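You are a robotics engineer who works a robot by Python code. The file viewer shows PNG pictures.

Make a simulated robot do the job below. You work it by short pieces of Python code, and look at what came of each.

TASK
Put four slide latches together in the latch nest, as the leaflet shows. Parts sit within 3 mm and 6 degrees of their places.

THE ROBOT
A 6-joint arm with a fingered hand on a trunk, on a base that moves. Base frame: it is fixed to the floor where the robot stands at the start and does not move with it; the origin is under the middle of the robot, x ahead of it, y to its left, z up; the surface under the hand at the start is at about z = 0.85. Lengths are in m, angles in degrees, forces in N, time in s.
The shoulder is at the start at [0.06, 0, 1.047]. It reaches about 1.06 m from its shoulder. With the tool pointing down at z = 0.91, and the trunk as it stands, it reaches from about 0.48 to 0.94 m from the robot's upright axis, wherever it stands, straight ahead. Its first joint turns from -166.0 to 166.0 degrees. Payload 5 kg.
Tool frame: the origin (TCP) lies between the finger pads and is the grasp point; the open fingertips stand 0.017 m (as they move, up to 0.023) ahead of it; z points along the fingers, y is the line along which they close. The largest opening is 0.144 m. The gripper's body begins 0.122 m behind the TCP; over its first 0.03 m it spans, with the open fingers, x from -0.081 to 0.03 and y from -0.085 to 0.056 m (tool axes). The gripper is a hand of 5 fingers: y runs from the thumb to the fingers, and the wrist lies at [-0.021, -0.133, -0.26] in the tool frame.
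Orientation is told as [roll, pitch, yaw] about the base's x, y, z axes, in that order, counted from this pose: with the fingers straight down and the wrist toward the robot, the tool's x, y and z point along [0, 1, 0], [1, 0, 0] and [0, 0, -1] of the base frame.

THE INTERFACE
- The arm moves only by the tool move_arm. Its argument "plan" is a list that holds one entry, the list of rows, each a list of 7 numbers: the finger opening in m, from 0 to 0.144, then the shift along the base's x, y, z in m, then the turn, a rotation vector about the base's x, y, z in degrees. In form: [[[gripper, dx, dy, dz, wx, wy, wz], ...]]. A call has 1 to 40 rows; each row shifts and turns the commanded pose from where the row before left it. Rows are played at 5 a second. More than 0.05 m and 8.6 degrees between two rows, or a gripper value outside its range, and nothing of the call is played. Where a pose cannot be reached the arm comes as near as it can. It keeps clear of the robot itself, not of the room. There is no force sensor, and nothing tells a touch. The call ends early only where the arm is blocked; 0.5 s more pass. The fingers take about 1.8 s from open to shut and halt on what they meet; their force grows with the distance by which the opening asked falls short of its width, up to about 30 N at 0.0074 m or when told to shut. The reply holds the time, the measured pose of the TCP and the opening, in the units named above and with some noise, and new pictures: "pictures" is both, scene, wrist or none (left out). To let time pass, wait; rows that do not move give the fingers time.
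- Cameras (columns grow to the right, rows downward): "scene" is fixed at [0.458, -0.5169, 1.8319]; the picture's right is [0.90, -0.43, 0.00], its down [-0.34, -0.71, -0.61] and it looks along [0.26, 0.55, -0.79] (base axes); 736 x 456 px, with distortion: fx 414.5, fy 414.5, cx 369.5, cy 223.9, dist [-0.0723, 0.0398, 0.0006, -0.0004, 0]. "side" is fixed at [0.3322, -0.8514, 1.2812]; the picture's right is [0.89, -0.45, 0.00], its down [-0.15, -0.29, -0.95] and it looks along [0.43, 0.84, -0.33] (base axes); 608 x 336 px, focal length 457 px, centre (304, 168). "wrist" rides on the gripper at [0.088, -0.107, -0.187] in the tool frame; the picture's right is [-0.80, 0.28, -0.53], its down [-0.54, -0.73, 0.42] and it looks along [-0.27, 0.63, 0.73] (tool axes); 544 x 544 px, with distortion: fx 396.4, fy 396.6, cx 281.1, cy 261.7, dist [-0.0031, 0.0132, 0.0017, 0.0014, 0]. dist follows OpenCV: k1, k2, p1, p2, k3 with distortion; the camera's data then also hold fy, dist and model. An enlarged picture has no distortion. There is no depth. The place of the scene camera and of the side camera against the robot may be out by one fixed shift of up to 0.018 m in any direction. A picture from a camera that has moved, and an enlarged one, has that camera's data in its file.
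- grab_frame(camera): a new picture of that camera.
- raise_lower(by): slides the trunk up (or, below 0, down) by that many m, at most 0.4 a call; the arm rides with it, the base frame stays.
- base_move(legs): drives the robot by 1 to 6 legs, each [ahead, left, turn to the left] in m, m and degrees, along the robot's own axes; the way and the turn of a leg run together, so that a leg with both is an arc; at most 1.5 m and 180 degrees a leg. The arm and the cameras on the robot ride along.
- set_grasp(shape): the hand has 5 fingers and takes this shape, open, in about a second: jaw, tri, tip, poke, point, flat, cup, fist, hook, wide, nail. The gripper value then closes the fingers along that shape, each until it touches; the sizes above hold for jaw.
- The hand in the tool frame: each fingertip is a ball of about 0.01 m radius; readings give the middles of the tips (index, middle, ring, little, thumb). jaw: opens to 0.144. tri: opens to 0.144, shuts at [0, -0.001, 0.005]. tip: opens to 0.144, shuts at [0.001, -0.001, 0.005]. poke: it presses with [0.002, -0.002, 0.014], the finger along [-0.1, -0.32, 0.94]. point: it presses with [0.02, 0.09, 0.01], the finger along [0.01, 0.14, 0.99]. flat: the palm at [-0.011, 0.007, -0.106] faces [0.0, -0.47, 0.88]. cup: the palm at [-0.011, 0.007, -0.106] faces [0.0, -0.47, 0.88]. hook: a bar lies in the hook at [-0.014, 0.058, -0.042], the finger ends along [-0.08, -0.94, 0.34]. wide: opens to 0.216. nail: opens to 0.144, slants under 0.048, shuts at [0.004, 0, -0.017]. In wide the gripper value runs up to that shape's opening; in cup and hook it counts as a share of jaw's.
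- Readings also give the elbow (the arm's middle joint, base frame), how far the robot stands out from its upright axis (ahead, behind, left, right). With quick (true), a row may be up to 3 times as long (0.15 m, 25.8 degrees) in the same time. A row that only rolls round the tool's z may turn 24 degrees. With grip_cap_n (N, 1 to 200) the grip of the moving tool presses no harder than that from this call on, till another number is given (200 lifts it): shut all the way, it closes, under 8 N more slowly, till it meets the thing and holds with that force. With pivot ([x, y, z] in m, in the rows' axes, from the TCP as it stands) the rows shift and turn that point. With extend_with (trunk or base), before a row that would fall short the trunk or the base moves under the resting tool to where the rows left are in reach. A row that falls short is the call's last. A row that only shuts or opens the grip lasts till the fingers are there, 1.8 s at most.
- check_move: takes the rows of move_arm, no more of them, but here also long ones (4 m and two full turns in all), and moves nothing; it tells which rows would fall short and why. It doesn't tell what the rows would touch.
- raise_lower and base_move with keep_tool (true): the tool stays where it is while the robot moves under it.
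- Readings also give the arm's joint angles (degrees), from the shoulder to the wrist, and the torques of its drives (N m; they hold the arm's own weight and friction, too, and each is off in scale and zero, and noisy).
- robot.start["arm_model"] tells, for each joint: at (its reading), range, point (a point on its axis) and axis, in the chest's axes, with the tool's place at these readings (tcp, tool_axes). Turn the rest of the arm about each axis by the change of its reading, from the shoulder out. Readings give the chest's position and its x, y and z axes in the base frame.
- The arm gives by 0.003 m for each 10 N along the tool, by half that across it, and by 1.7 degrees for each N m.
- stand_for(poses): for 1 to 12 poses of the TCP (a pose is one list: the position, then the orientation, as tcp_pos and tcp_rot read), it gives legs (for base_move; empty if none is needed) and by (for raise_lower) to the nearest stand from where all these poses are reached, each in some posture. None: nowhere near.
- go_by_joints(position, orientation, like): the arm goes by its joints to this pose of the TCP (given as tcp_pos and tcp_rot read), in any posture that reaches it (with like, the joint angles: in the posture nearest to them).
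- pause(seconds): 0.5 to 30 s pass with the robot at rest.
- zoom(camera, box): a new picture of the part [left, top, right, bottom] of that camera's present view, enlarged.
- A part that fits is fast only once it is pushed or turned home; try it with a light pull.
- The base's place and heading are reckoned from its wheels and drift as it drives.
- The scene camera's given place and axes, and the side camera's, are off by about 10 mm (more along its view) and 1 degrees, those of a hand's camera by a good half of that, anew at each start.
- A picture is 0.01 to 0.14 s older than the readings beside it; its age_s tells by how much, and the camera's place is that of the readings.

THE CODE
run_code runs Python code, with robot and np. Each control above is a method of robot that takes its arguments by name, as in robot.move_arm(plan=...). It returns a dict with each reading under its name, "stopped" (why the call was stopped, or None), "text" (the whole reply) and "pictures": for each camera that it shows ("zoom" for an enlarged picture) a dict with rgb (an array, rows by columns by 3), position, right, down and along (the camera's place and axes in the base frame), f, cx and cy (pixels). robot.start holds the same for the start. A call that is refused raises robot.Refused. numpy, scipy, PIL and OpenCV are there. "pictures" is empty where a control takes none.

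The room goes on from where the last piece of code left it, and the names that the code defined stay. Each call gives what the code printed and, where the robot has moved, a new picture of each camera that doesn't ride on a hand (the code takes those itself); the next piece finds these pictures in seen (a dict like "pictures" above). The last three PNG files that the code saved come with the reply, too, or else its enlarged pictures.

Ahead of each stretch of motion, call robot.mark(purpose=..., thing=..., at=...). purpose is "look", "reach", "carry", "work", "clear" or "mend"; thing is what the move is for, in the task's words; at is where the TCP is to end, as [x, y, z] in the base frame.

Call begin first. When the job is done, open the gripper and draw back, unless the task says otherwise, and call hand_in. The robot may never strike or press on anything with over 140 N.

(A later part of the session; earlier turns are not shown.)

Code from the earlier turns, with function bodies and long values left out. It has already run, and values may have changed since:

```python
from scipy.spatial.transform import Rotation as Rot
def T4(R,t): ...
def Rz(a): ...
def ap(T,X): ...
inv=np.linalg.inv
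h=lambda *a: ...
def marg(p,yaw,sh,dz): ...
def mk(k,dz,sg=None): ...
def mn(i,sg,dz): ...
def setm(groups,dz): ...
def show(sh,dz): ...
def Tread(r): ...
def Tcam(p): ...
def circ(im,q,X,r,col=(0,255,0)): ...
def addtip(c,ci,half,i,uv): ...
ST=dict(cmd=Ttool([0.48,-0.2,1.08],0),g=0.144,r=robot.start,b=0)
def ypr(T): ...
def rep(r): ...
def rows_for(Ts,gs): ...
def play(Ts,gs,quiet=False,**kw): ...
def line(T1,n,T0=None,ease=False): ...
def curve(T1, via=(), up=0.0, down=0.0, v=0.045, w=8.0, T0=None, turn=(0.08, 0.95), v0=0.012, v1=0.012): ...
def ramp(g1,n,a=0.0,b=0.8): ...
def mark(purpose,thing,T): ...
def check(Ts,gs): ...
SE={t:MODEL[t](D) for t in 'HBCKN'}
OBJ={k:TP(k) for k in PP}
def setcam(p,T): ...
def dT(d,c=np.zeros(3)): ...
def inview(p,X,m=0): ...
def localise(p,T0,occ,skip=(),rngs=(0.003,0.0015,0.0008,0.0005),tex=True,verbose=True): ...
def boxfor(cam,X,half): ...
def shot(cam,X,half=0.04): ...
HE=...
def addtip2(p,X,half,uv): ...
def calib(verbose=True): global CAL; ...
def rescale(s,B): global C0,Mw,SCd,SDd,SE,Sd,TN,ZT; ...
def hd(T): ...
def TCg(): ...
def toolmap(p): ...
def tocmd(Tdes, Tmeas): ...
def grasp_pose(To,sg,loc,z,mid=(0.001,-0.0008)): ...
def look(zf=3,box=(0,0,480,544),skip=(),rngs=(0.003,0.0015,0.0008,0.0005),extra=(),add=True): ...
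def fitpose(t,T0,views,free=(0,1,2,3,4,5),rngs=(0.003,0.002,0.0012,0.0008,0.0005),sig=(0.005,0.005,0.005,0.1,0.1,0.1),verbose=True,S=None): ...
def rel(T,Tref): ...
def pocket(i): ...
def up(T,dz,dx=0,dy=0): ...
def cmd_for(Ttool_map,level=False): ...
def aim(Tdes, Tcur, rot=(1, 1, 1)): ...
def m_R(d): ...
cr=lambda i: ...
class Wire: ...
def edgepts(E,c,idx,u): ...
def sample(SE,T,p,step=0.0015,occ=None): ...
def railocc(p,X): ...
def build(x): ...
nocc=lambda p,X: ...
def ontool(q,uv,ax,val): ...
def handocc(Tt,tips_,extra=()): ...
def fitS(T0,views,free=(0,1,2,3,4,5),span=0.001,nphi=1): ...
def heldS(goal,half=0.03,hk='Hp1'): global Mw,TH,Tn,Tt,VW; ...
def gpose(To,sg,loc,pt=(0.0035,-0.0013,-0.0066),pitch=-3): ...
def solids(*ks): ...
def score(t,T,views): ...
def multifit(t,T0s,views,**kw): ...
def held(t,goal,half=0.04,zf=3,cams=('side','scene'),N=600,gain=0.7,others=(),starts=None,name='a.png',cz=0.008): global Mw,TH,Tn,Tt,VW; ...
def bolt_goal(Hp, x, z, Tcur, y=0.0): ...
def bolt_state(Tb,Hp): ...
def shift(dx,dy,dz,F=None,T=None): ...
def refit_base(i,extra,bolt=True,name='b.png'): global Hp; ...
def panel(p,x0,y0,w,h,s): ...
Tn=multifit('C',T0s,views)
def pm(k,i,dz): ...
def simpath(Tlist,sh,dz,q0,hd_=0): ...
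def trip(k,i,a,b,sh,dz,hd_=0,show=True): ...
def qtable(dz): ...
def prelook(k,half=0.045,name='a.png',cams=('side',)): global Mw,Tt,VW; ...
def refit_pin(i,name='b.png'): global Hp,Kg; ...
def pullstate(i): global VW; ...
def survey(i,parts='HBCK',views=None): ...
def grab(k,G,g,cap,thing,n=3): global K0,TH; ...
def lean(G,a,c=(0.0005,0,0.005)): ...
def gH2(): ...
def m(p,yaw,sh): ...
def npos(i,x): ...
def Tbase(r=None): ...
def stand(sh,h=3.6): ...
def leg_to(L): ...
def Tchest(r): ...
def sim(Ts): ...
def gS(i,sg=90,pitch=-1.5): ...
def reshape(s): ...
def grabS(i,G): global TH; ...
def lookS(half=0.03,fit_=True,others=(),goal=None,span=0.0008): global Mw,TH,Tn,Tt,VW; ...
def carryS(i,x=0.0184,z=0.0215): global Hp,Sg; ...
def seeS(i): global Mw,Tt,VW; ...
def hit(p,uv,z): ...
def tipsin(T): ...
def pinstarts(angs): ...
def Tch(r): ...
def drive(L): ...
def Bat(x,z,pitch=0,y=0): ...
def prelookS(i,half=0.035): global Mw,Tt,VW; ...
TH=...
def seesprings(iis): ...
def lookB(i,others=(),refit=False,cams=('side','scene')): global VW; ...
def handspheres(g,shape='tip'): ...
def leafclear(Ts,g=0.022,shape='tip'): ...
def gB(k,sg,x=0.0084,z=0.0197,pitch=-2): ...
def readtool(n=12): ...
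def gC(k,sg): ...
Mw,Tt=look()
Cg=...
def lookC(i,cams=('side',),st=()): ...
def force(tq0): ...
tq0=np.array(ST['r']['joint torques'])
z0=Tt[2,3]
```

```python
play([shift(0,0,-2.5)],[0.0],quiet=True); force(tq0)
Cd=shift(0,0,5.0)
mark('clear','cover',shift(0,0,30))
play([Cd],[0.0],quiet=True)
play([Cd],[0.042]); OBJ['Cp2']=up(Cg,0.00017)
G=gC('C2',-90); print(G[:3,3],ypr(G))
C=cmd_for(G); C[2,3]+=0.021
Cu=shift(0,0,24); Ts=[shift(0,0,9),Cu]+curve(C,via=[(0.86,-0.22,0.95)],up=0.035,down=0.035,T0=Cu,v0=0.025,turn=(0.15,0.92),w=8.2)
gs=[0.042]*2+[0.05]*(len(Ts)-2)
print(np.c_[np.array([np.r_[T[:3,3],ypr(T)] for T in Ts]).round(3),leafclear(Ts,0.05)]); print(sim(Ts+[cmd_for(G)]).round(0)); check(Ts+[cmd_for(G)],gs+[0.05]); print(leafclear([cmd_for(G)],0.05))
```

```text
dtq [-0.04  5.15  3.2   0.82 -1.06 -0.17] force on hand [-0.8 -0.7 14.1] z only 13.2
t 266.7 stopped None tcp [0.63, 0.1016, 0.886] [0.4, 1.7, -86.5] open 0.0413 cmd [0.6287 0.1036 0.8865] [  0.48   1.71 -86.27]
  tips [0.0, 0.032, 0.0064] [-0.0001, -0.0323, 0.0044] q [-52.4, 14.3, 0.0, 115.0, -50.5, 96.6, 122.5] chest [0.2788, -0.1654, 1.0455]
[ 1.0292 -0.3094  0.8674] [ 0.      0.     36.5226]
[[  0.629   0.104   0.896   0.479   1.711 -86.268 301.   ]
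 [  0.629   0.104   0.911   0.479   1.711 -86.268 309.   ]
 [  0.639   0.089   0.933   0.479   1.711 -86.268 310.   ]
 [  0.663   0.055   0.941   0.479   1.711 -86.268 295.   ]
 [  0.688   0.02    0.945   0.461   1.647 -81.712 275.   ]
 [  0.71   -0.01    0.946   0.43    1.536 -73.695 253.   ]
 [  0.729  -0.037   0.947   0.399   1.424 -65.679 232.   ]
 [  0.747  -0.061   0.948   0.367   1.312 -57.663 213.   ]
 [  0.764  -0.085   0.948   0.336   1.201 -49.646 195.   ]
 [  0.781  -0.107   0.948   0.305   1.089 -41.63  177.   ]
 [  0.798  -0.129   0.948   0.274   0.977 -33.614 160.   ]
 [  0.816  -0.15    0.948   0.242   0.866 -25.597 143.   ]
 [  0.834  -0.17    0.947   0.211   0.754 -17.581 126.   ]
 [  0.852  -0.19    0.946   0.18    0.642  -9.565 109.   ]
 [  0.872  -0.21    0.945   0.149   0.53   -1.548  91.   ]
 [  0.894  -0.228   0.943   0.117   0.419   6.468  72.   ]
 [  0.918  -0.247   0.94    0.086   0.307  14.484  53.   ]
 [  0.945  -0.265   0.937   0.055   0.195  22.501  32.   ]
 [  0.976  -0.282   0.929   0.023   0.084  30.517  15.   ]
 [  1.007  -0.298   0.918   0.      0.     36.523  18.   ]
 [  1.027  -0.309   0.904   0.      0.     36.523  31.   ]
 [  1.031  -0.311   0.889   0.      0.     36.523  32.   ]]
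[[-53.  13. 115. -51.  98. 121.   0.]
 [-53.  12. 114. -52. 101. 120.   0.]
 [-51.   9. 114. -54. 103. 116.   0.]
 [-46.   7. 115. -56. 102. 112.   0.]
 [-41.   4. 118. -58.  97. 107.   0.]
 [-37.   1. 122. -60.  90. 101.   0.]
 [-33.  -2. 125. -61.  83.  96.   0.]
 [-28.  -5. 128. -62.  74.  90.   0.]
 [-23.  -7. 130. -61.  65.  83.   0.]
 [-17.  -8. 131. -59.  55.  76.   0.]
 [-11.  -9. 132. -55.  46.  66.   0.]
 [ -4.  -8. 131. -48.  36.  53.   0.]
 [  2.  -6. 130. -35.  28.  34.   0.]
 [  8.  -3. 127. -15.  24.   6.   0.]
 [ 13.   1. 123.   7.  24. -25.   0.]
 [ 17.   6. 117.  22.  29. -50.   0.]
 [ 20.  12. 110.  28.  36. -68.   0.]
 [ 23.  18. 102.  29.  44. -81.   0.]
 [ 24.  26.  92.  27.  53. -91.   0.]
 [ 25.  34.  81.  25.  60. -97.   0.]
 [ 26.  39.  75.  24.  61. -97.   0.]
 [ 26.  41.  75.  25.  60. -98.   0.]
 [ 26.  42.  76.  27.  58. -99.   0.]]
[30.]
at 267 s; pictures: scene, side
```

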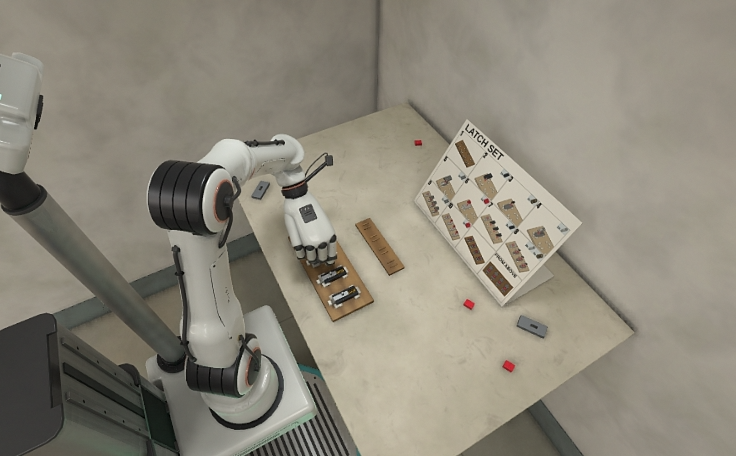

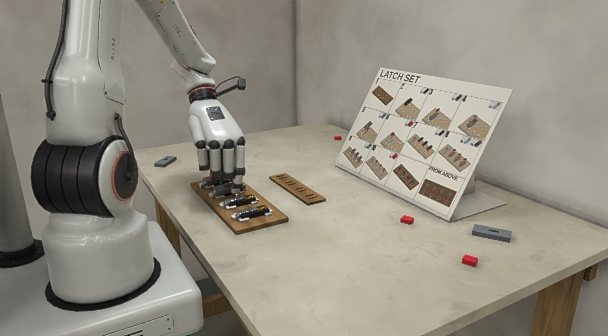

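```python
import inspect
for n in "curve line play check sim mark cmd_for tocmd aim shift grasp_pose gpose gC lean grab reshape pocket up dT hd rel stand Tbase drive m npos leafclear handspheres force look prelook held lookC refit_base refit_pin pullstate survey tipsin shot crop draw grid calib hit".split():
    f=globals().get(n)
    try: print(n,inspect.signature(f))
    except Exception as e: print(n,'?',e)
print(ST.keys()); print({k:np.round(v[:3,3],4).tolist() for k,v in OBJ.items()})
print(len(Ts), np.round(gs,3))
for T in Ts: print(np.round(T[:3,3],3), np.round(ypr(T),1))
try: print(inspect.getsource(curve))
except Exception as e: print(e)
```

```text
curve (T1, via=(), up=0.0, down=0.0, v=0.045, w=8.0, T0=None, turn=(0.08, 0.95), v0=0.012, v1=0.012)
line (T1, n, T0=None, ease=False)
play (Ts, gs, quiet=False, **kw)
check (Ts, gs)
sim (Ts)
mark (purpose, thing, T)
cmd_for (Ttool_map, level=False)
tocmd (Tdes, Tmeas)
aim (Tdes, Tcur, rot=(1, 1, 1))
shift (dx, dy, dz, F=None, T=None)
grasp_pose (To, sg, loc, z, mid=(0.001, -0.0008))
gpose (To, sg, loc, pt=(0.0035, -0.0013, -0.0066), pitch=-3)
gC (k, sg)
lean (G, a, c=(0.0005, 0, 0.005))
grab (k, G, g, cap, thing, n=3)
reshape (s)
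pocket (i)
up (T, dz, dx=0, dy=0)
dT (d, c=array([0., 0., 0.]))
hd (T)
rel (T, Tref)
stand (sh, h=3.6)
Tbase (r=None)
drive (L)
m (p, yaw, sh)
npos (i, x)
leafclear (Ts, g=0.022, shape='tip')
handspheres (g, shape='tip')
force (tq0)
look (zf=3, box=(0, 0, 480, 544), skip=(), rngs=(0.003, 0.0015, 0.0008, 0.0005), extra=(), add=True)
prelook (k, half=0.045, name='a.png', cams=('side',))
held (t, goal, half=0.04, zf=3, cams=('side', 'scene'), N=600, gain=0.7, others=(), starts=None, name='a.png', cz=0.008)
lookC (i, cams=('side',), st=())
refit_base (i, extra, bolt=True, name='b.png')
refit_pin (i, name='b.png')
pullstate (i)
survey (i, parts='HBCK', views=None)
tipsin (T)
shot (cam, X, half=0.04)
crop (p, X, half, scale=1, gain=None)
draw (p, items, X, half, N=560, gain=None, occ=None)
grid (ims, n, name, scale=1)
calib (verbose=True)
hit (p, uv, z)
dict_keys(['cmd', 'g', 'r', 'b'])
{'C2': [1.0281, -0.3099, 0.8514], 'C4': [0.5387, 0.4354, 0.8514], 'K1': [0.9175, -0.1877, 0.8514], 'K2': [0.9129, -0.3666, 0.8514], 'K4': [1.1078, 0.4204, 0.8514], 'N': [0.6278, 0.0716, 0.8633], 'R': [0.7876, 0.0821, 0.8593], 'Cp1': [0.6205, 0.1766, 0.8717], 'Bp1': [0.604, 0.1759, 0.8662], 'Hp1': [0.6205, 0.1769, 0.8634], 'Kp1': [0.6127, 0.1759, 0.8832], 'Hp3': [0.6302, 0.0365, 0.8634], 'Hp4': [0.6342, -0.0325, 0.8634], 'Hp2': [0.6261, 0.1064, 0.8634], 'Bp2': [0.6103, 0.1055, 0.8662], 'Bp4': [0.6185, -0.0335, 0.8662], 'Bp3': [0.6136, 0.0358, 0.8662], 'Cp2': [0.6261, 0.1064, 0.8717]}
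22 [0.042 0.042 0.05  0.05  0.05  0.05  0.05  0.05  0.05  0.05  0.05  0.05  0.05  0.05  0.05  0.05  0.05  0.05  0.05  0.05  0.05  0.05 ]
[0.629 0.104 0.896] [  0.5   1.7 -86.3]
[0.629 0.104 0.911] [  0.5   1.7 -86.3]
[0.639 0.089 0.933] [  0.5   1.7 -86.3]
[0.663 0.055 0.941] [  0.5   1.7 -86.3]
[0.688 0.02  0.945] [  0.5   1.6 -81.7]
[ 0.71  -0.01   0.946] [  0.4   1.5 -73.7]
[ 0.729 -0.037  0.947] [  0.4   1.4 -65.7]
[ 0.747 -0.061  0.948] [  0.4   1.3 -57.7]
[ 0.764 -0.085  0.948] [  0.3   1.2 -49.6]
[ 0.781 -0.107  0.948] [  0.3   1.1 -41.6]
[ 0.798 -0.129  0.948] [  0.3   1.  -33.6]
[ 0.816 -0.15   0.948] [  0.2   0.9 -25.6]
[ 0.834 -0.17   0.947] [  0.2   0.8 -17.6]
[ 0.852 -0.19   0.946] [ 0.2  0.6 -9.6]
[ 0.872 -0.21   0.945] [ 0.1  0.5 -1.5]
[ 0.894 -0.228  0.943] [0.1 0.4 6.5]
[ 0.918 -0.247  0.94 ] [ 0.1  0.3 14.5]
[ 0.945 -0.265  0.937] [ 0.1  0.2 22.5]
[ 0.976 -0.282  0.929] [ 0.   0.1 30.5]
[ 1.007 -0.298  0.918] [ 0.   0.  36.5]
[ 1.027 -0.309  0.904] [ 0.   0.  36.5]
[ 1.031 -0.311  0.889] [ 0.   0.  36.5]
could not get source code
at 267 s; pictures: none, as the robot has not moved
```

```python
print(np.round(G[:3,3],4), ypr(G))
Tend=Ts[-1].copy(); Tl=[Ts[0].copy(),Ts[1].copy()]
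print(leafclear(Ts,0.05))
for via in ([(0.86,-0.26,0.95),(0.97,-0.335,0.935)],[(0.84,-0.24,0.945),(0.96,-0.325,0.93)],[(0.88,-0.27,0.945)]):
    T2=curve(Tend,via=via,up=0.02,down=0.015,T0=Tl[1],v0=0.02)
    TT=Tl+list(T2)
    print(via,len(TT),leafclear(TT,0.05))
    for T in TT[-9:]: print('  ',np.round(T[:3,3],3), np.round(ypr(T),1))
```

```text
[ 1.0292 -0.3094  0.8674] [ 0.      0.     36.5226]
[301. 309. 310. 295. 275. 253. 232. 213. 195. 177. 160. 143. 126. 109.  91.  72.  53.  32.  15.  18.  31.  32.]
[(0.86, -0.26, 0.95), (0.97, -0.335, 0.935)] 21 [301. 309. 306. 296. 272. 250. 230. 210. 192. 175. 159. 142. 126. 109.  92.  78.  64.  50.  44.  36.  32.]
   [ 0.834 -0.208  0.945] [  0.2   0.7 -12.1]
   [ 0.854 -0.233  0.945] [ 0.2  0.6 -4.1]
   [ 0.876 -0.258  0.945] [0.1 0.5 3.9]
   [ 0.9   -0.283  0.943] [ 0.1  0.3 11.8]
   [ 0.929 -0.303  0.939] [ 0.1  0.2 19.8]
   [ 0.966 -0.315  0.929] [ 0.   0.1 27.7]
   [ 1.002 -0.322  0.919] [ 0.   0.  34.5]
   [ 1.023 -0.314  0.903] [ 0.   0.  36.5]
   [ 1.031 -0.311  0.889] [ 0.   0.  36.5]
[(0.84, -0.24, 0.945), (0.96, -0.325, 0.93)] 21 [301. 309. 306. 296. 273. 252. 232. 213. 195. 178. 161. 144. 128. 111.  92.  77.  57.  43.  39.  34.  32.]
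   [ 0.829 -0.206  0.941] [  0.2   0.7 -12.1]
   [ 0.849 -0.23   0.94 ] [ 0.2  0.6 -4.1]
   [ 0.872 -0.254  0.939] [0.1 0.5 3.8]
   [ 0.895 -0.278  0.938] [ 0.1  0.3 11.7]
   [ 0.927 -0.294  0.932] [ 0.1  0.2 19.7]
   [ 0.963 -0.308  0.924] [ 0.   0.1 27.6]
   [ 0.999 -0.318  0.916] [ 0.   0.  34.5]
   [ 1.022 -0.313  0.902] [ 0.   0.  36.5]
   [ 1.031 -0.311  0.889] [ 0.   0.  36.5]
[(0.88, -0.27, 0.945)] 21 [301. 309. 305. 294. 270. 249. 228. 208. 190. 173. 156. 139. 123. 105.  86.  65.  44.  29.  23.  29.  32.]
   [ 0.833 -0.189  0.939] [  0.2   0.7 -12.2]
   [ 0.853 -0.212  0.939] [ 0.2  0.6 -4.3]
   [ 0.875 -0.234  0.937] [0.1 0.5 3.6]
   [ 0.901 -0.255  0.934] [ 0.1  0.3 11.5]
   [ 0.929 -0.275  0.929] [ 0.1  0.2 19.4]
   [ 0.962 -0.292  0.923] [ 0.   0.1 27.3]
   [ 0.996 -0.302  0.91 ] [ 0.   0.  34.3]
   [ 1.021 -0.308  0.9  ] [ 0.   0.  36.5]
   [ 1.031 -0.311  0.889] [ 0.   0.  36.5]
at 267 s; pictures: none, as the robot has not moved
```

```python
T2=curve(Tend,via=[(0.84,-0.24,0.945),(0.96,-0.325,0.93)],up=0.02,down=0.015,T0=Tl[1],v0=0.02)
Ts=Tl+list(T2); gs=[0.042,0.042]+[0.05]*(len(Ts)-2)
print(check(Ts,gs))
q=sim(Ts); print(np.round(np.array(q)[[0,len(q)//2,-1]],0))
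```

```text
True
[[-53.  13. 115. -51.  98. 121.   0.]
 [ -5. -11. 135. -50.  37.  57.   0.]
 [ 26.  41.  75.  25.  60. -98.   0.]]
at 267 s; pictures: scene, side
```

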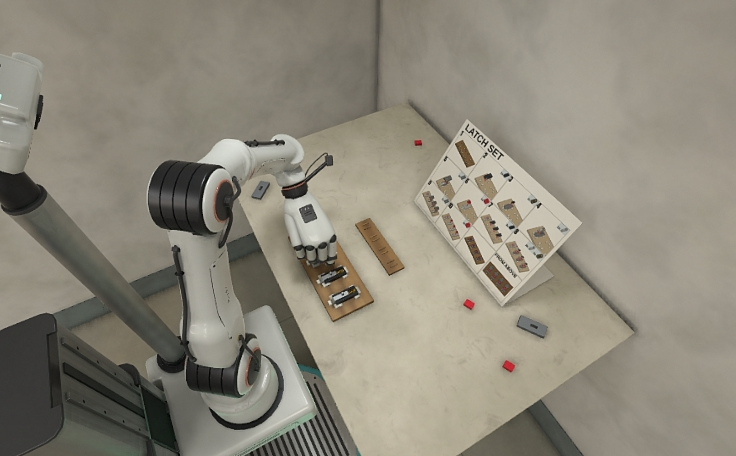

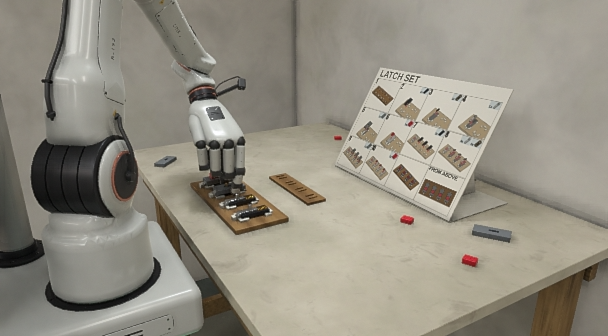

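```python
mark('clear','cover',Ts[1])
play(Ts[:2],gs[:2],quiet=True) if False else None
mark('reach','cover',Ts[-1])
play(Ts,gs)
prelook('C2',half=0.05)
```

```text
t 272.1 stopped None tcp [1.0323, -0.3138, 0.8881] [0.1, -0.2, 36.5] open 0.0471 cmd [ 1.0314 -0.3112  0.889 ] [ 0.    0.   36.52]
  tips [-0.0001, 0.0349, 0.0065] [-0.0004, -0.0372, 0.0047] q [26.1, 40.4, 0.0, 75.0, 25.4, 60.0, -97.9] chest [0.2798, -0.1665, 1.0454]
loc [] tex 1 mad 0.04 inl 1.00 d mm [ 0.37  1.18 -0.01] deg [ 0.02 -0.01 -0.03] sd [0.98 0.93 2.88] [0.457 0.458 0.447]
tool in map [ 1.0298 -0.3103  0.8873] [ 0.09 -0.15 36.51] minus cmd [-1.66  0.88 -1.77]
C2 moved [0.16 0.17 0.   0.   0.   0.05] score 0.59
at 272 s; pictures: scene, side, a.png
```

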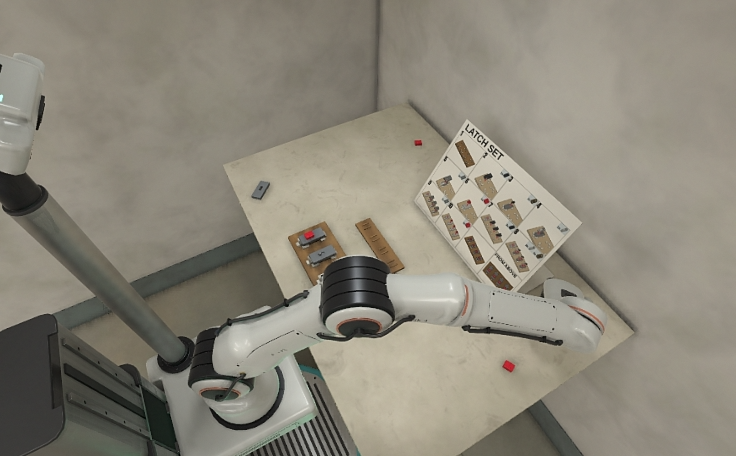

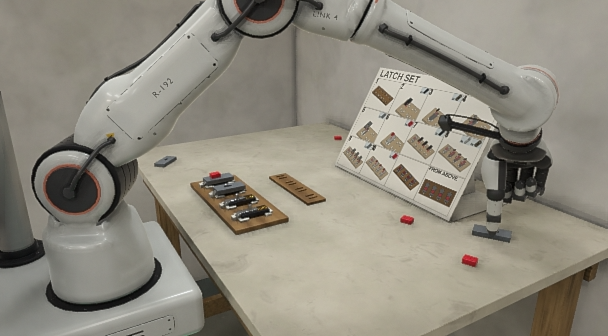

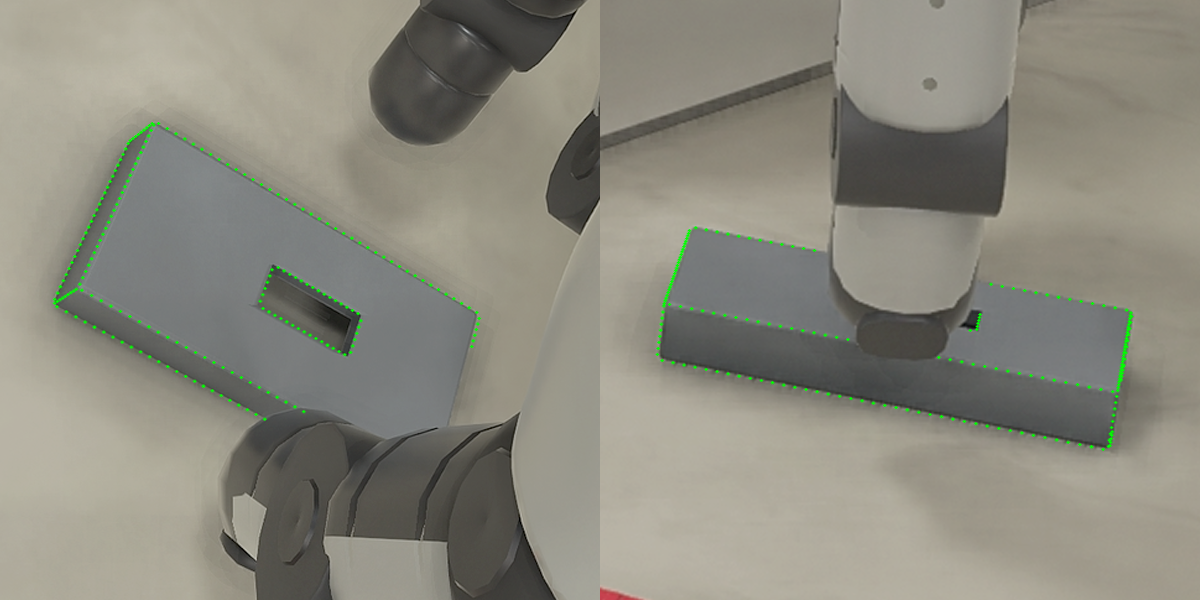

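```python
HE.pop(); Mw,Tt=look()
G=gC('C2',-90)
print(np.round(G[:3,3],4), np.round(Tt[:3,3],4))
K0=OBJ['C2'].copy()
```

```text
loc ['C2'] tex 11 mad 0.39 inl 0.93 d mm [0.19 1.25 0.63] deg [-0.4   0.43 -0.16] sd [0.14 0.13 0.27] [0.216 0.243 0.061]
tool in map [ 1.0294 -0.3102  0.8885] [ 0.02  0.45 36.38] minus cmd [-2.01  0.97 -0.54]
[ 1.029  -0.3093  0.8674] [ 1.0294 -0.3102  0.8885]
at 272 s; pictures: 2142_zoom.png, 2143_zoom.png, 2144_zoom.png
```

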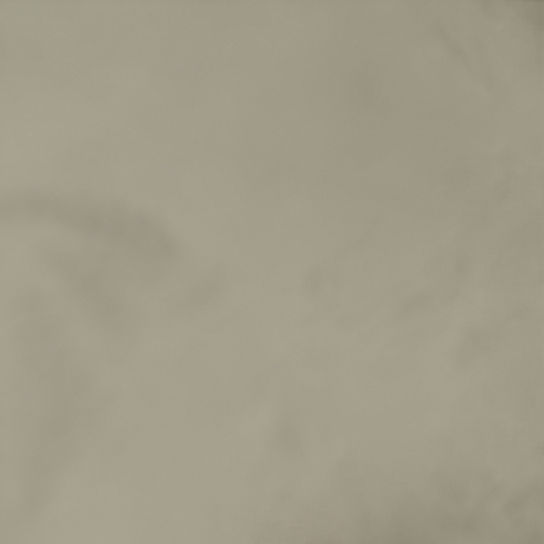

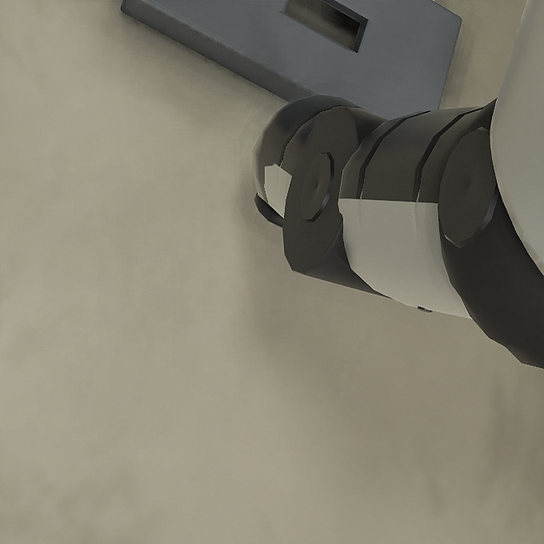

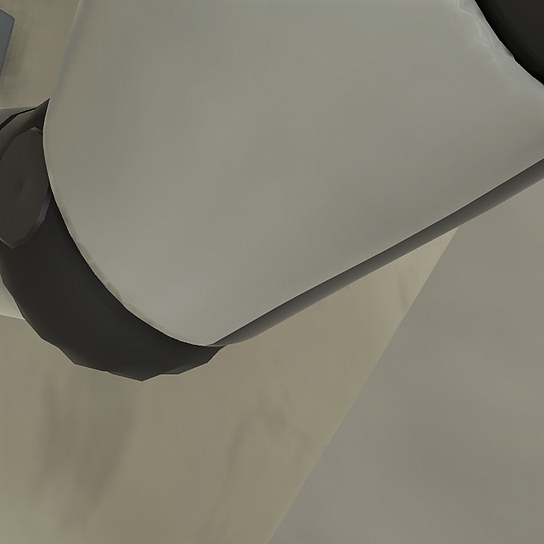

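```python
grab('C2',G,0.05,7,'cover')
held('C',K0,half=0.05,cams=('side',))
```

```text
t 273.8 stopped None tcp [1.0306, -0.3107, 0.8706] [0.1, -0.3, 36.5] open 0.0294 cmd [ 1.031  -0.3103  0.868 ] [ 0.    0.   36.52]
  tips [-0.0008, 0.027, 0.0067] [0.0003, -0.0271, 0.0046] q [26.1, 41.5, 0.0, 76.3, 27.6, 57.8, -99.3] chest [0.2797, -0.1664, 1.0454]
loc [] tex 1 mad 0.02 inl 1.00 d mm [ 0.02  0.84 -0.01] deg [ 0.01 -0.   -0.04] sd [0.69 1.01 2.94] [0.458 0.458 0.441]
tool in map [ 1.029  -0.3079  0.8695] [ 0.11 -0.45 36.37] minus cmd [-1.95  2.43  1.53]
scores [np.float64(0.57)]
moved in hand [-1.49 -2.39 -2.47  0.12  0.1  -0.13]
vs goal [-0.33 -3.45 -0.38 -0.32 -0.   -0.33]
at 274 s; pictures: scene, side, a.png
```

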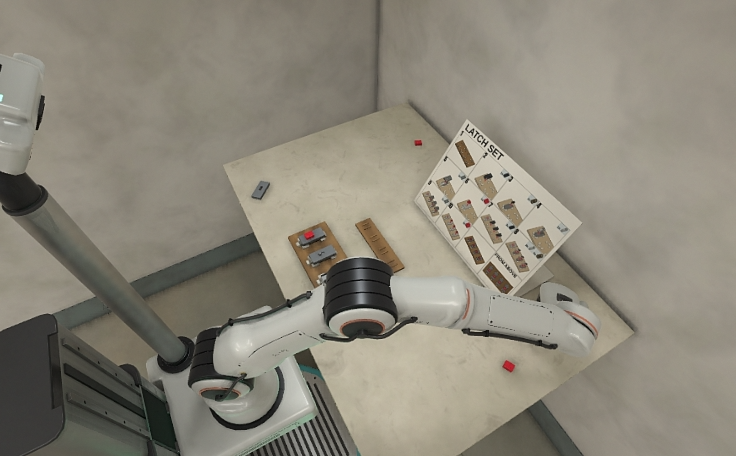

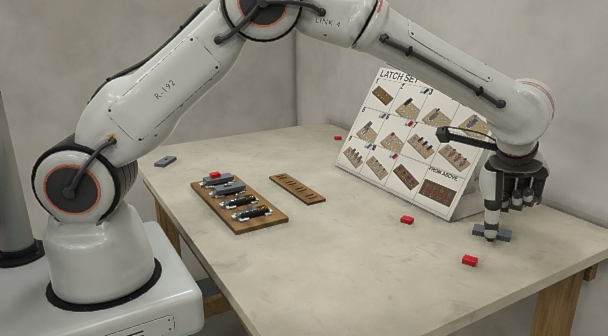

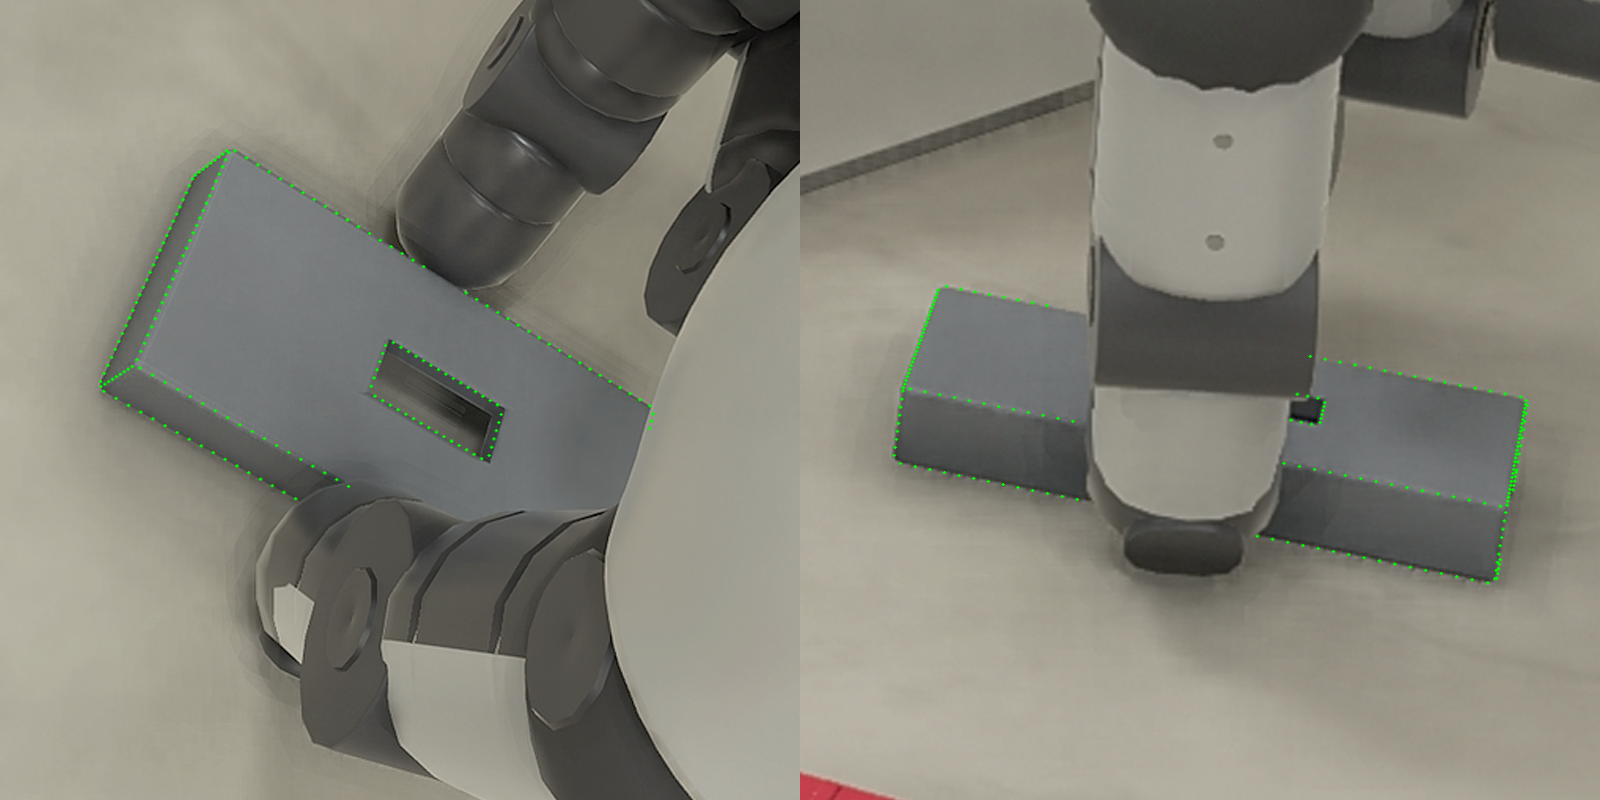

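```python
print(np.round(TH[:3,3]*1000,1))
T1=up(ST['cmd'],0.014)
mark('carry','cover',T1)
Ts=line(T1,2); play(Ts,[0]*len(Ts))
held('C',K0,half=0.05,cams=('side',))
print(np.round(TH[:3,3]*1000,1)); print(np.round(TH[:3,:3],3))
```

```text
[-1.3  1.2 18.5]
t 274.8 stopped None tcp [1.0321, -0.3102, 0.8676] [0.0, -0.4, 36.3] open 0.0255 cmd [ 1.031  -0.3103  0.854 ] [ 0.    0.   36.52]
  tips [0.0002, 0.0223, 0.0063] [0.0008, -0.0273, 0.0045] q [26.0, 42.0, 0.0, 75.8, 27.7, 57.7, -99.1] chest [0.2778, -0.1656, 1.0474]
loc [] tex 6 mad 0.40 inl 0.89 d mm [ 1.21 -0.55 -0.03] deg [-0.11  0.06 -0.12] sd [0.43 0.79 1.61] [0.483 0.458 0.365]
tool in map [ 1.0304 -0.3078  0.8674] [-0.06 -0.29 36.23] minus cmd [-0.54  2.51 13.43]
scores [np.float64(0.61)]
moved in hand [ 0.63  3.11  2.6  -0.3  -0.07 -0.43]
vs goal [-0.49 -1.46  0.1  -0.47  0.09 -0.91]
[-0.7 -1.9 15.9]
[[ 1.     0.01   0.001]
 [ 0.01  -1.    -0.003]
 [ 0.001  0.003 -1.   ]]
at 275 s; pictures: scene, side, a.png
```

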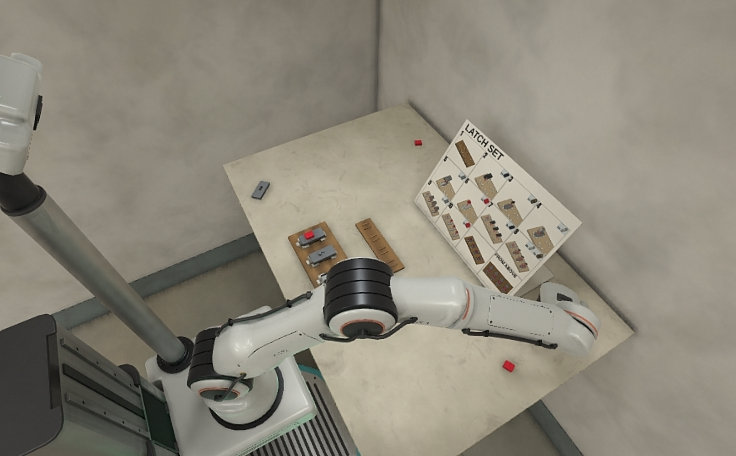

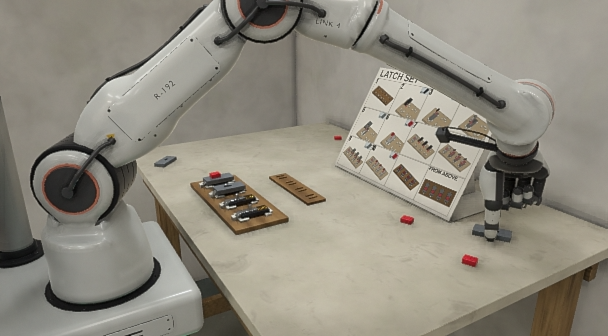

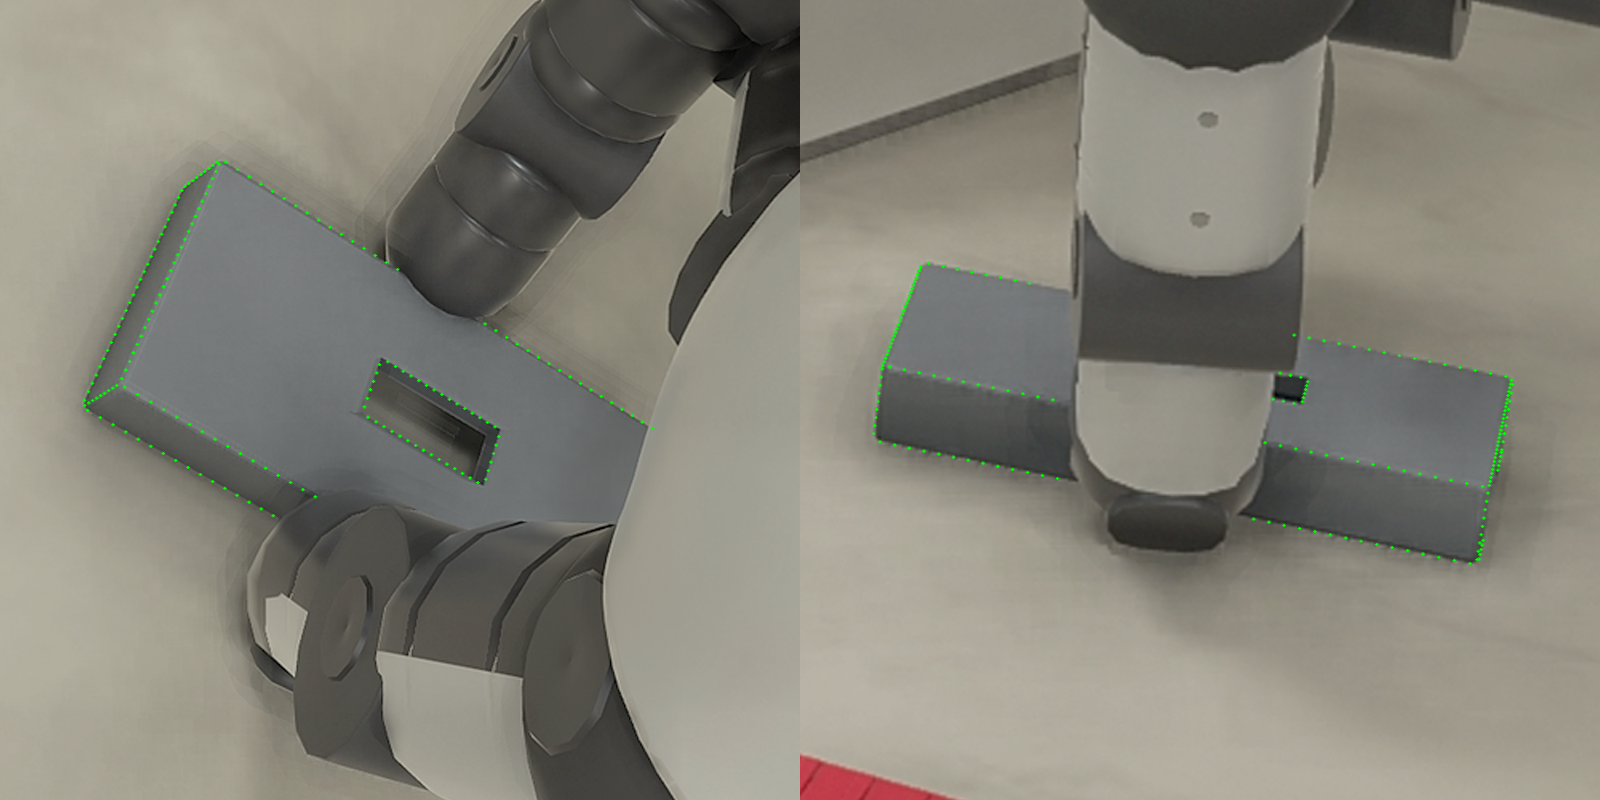

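```python
def upz(T,dz):
    T=T.copy(); T[2,3]+=dz; return T
T1=upz(ST['cmd'],0.028)
print(np.round(T1[:3,3],4))
assert T1[2,3]>0.88
mark('mend','cover',T1)
Ts=[upz(ST['cmd'],d) for d in (0.011,0.019,0.028)]
play(Ts,[0]*len(Ts))
held('C',K0,half=0.05,cams=('side',))
print(np.round(TH[:3,3]*1000,1)); print(np.round(TH[:3,:3],3))
```

```text
[ 1.031  -0.3103  0.882 ]
t 276.0 stopped None tcp [1.0316, -0.3119, 0.8815] [-0.1, -0.2, 36.5] open 0.0243 cmd [ 1.031  -0.3103  0.882 ] [ 0.    0.   36.52]
  tips [0.0002, 0.0223, 0.0063] [-0.0001, -0.0254, 0.0052] q [26.1, 40.7, 0.0, 75.6, 26.1, 59.2, -98.3] chest [0.2793, -0.1653, 1.0464]
loc [] tex 3 mad 0.23 inl 1.00 d mm [ 1.16 -0.07 -0.17] deg [ 0.04 -0.04 -0.1 ] sd [0.32 0.31 1.15] [0.418 0.349 0.074]
tool in map [ 1.0289 -0.3099  0.8813] [ 0.02 -0.2  36.39] minus cmd [-2.05  0.37 -0.68]
scores [np.float64(0.59)]
moved in hand [-0.44 -0.65 -0.68 -1.64  0.36  0.73]
vs goal [-1.74  0.4  13.32 -2.02  0.37 -0.01]
[-1.1 -1.3 16.5]
[[ 1.    -0.003  0.007]
 [-0.003 -0.999 -0.032]
 [ 0.007  0.032 -0.999]]
at 276 s; pictures: scene, side, a.png
```

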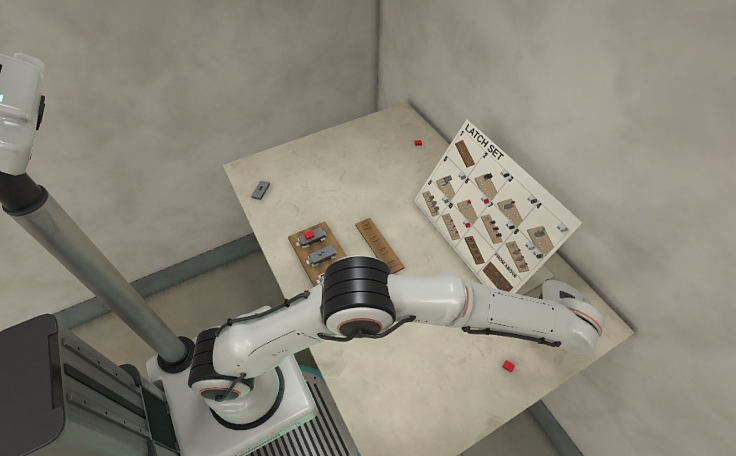

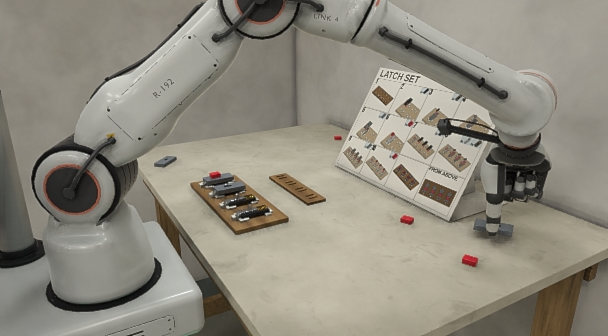

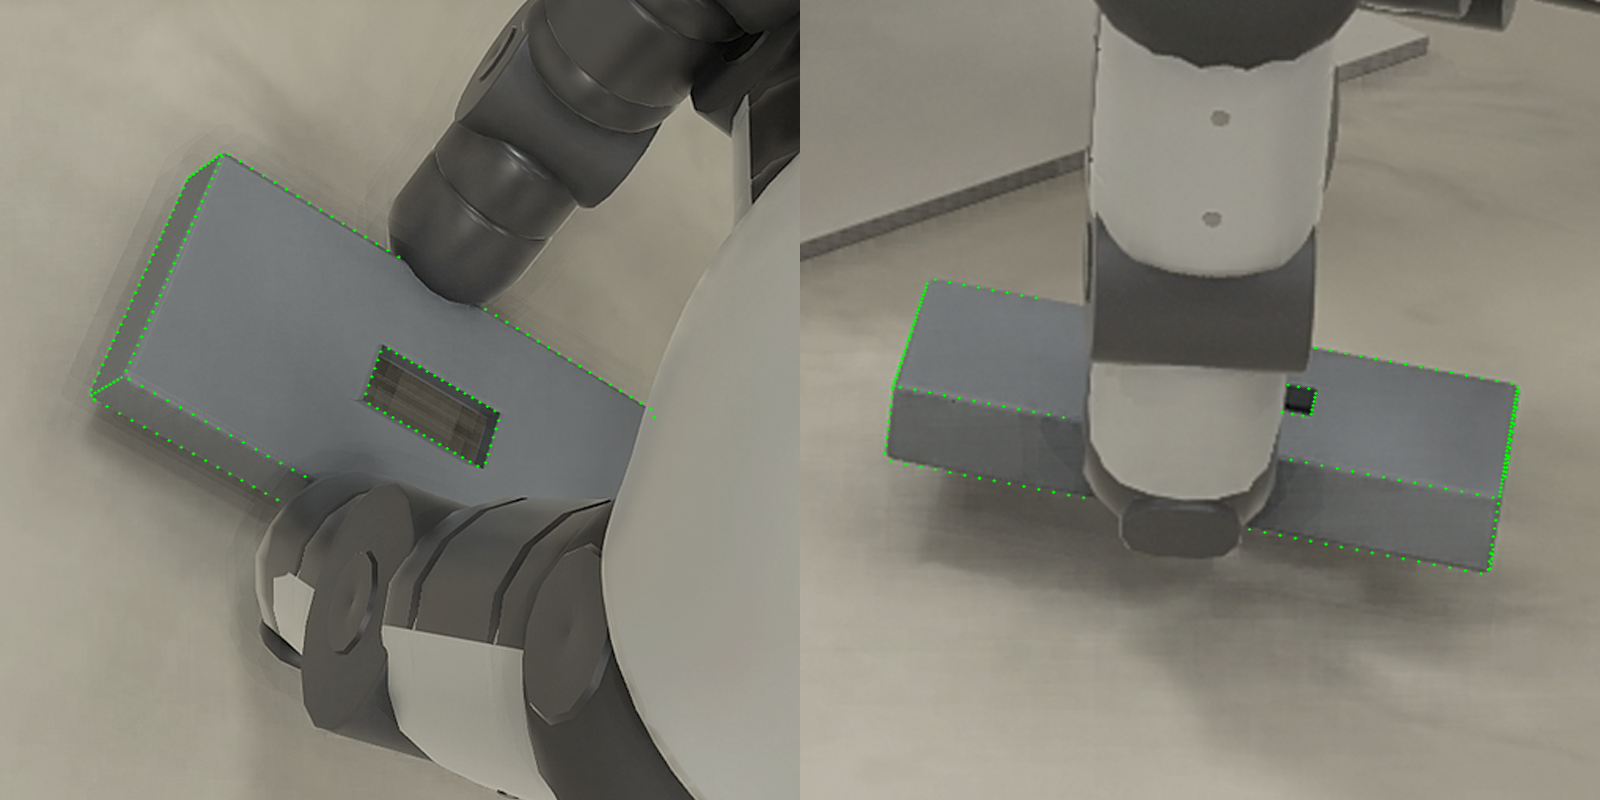

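```python
OBJ.pop('C2',None)
Hp=OBJ['Hp3']; Cg=Hp@T4(np.eye(3),[0,0,0.0081])
T1=aim(up(Cg,0.0225),Tn)
T1[:3,3]+=np.array([0.0005,-0.0012,0.0002])
print(np.round(T1[:3,3],4),np.round(ypr(T1),2))
Ts=curve(T1,via=[(0.96,-0.325,0.925),(0.83,-0.235,0.945),(0.68,-0.03,0.945)],up=0.012,down=0.018,v=0.035)
print(len(Ts),check(Ts,[0]*len(Ts)),leafclear(Ts,0.03))
for T in Ts: print(np.round(T[:3,3],3), np.round(ypr(T),1))
q=sim(Ts); print(np.round(np.array(q)[::4],0), np.round(q[-1]))
```

```text
[0.6338 0.0332 0.9114] [  0.37   2.02 -86.29]
20 True [ 36.  41.  47.  61.  80.  96. 113. 130. 148. 165. 182. 199. 215. 233. 251. 271. 290. 307. 309. 307.]
[ 1.02  -0.313  0.895] [ 0.   0.  36.5]
[ 0.993 -0.317  0.91 ] [ 0.  0. 36.]
[ 0.962 -0.307  0.919] [ 0.   0.1 29.7]
[ 0.932 -0.296  0.926] [ 0.   0.2 22.5]
[ 0.902 -0.284  0.934] [ 0.1  0.4 14.8]
[ 0.878 -0.265  0.937] [0.1 0.5 7.1]
[ 0.857 -0.245  0.939] [ 0.1  0.6 -0.6]
[ 0.836 -0.225  0.941] [ 0.1  0.7 -8.3]
[ 0.817 -0.205  0.942] [  0.2   0.9 -16. ]
[ 0.799 -0.185  0.943] [  0.2   1.  -23.7]
[ 0.781 -0.164  0.944] [  0.2   1.1 -31.4]
[ 0.763 -0.143  0.945] [  0.2   1.2 -39.1]
[ 0.746 -0.12   0.945] [  0.2   1.4 -46.8]
[ 0.729 -0.097  0.944] [  0.3   1.5 -54.5]
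[ 0.711 -0.073  0.943] [  0.3   1.6 -62.2]
[ 0.692 -0.047  0.942] [  0.3   1.7 -69.9]
[ 0.672 -0.02   0.939] [  0.3   1.9 -77.3]
[0.653 0.007 0.935] [  0.4   2.  -83.9]
[0.639 0.026 0.924] [  0.4   2.  -86.3]
[0.634 0.033 0.911] [  0.4   2.  -86.3]
[[ 26.  38.  78.  25.  60. -99.   0.]
 [ 25.  12. 111.  31.  38. -77.   0.]
 [  8.  -8. 132. -24.  24.  20.   0.]
 [-18. -12. 136. -60.  60.  79.   0.]
 [-39.  -3. 127. -58.  92. 105.   0.]] [-47.   4. 124. -53.  96. 118.   0.]
at 276 s; pictures: scene, side
```

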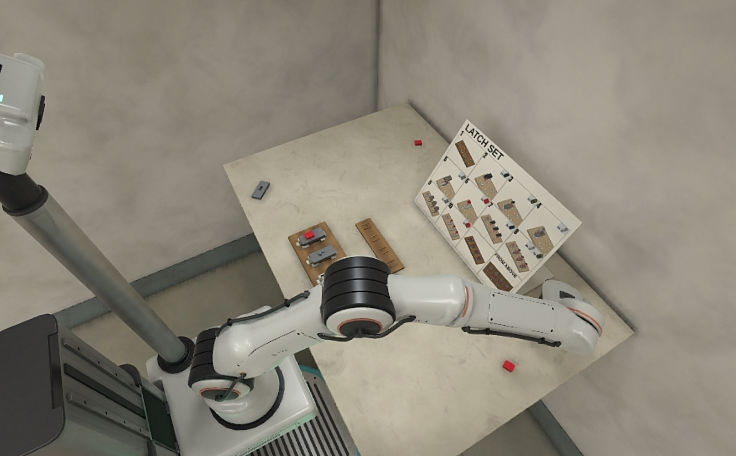

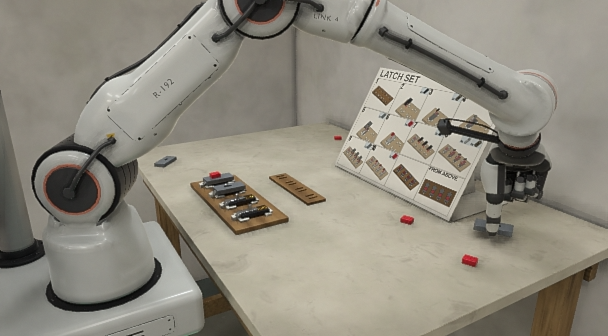

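```python
mark('carry','cover',T1)
play(Ts,[0]*len(Ts))
held('C',Cg,half=0.05,cams=('side',))
VW=[Mw,shot('side',Hp[:3,3],0.05)]
refit_base(3,[(SE['C'][0],Tn)],bolt=True)
Hp=OBJ['Hp3']; Cg=Hp@T4(np.eye(3),[0,0,0.0081])
print(rel(Tn,Cg)); print(np.round(TH[:3,3]*1000,1))
```

```text
t 280.7 stopped None tcp [0.6335, 0.0332, 0.9104] [0.6, 1.8, -86.5] open 0.0234 cmd [0.6338 0.0332 0.9114] [  0.37   2.02 -86.29]
  tips [0.0003, 0.0214, 0.0058] [0.0011, -0.0255, 0.0044] q [-46.6, 4.2, 0.0, 123.7, -53.0, 95.7, 118.3] chest [0.2784, -0.1653, 1.0474]
loc ['N', 'Hp3', 'Hp4', 'Bp2', 'Bp4', 'Cp2'] tex 135 mad 0.93 inl 0.80 d mm [ 1.21 -0.15 -0.09] deg [-0.03 -0.07 -0.01] sd [0.03 0.02 0.05] [0.019 0.019 0.009]
tool in map [0.6309 0.0355 0.9109] [  0.69   1.75 -86.45] minus cmd [-2.9   2.33 -0.48]
scores [np.float64(0.65)]
moved in hand [ 0.83  0.15 -0.48 -1.01 -0.19 -1.53]
vs goal [ 0.62  0.91 22.42 -1.06 -0.5  -1.57]
fit H 264 0.6 0.94 sd [0.03 0.05 0.06]
housing [ 0.13 -0.08  0.1   0.    0.    0.13]
fit B 146 0.66 0.9 sd [0.08 0.1  0.14]
bolt [-16.61   0.49   2.76   0.     0.    -1.68]
[ 0.56  0.79 22.42 -1.06 -0.5  -1.64]
[-0.3 -1.4 17. ]
at 281 s; pictures: scene, side, a.png, b.png
```

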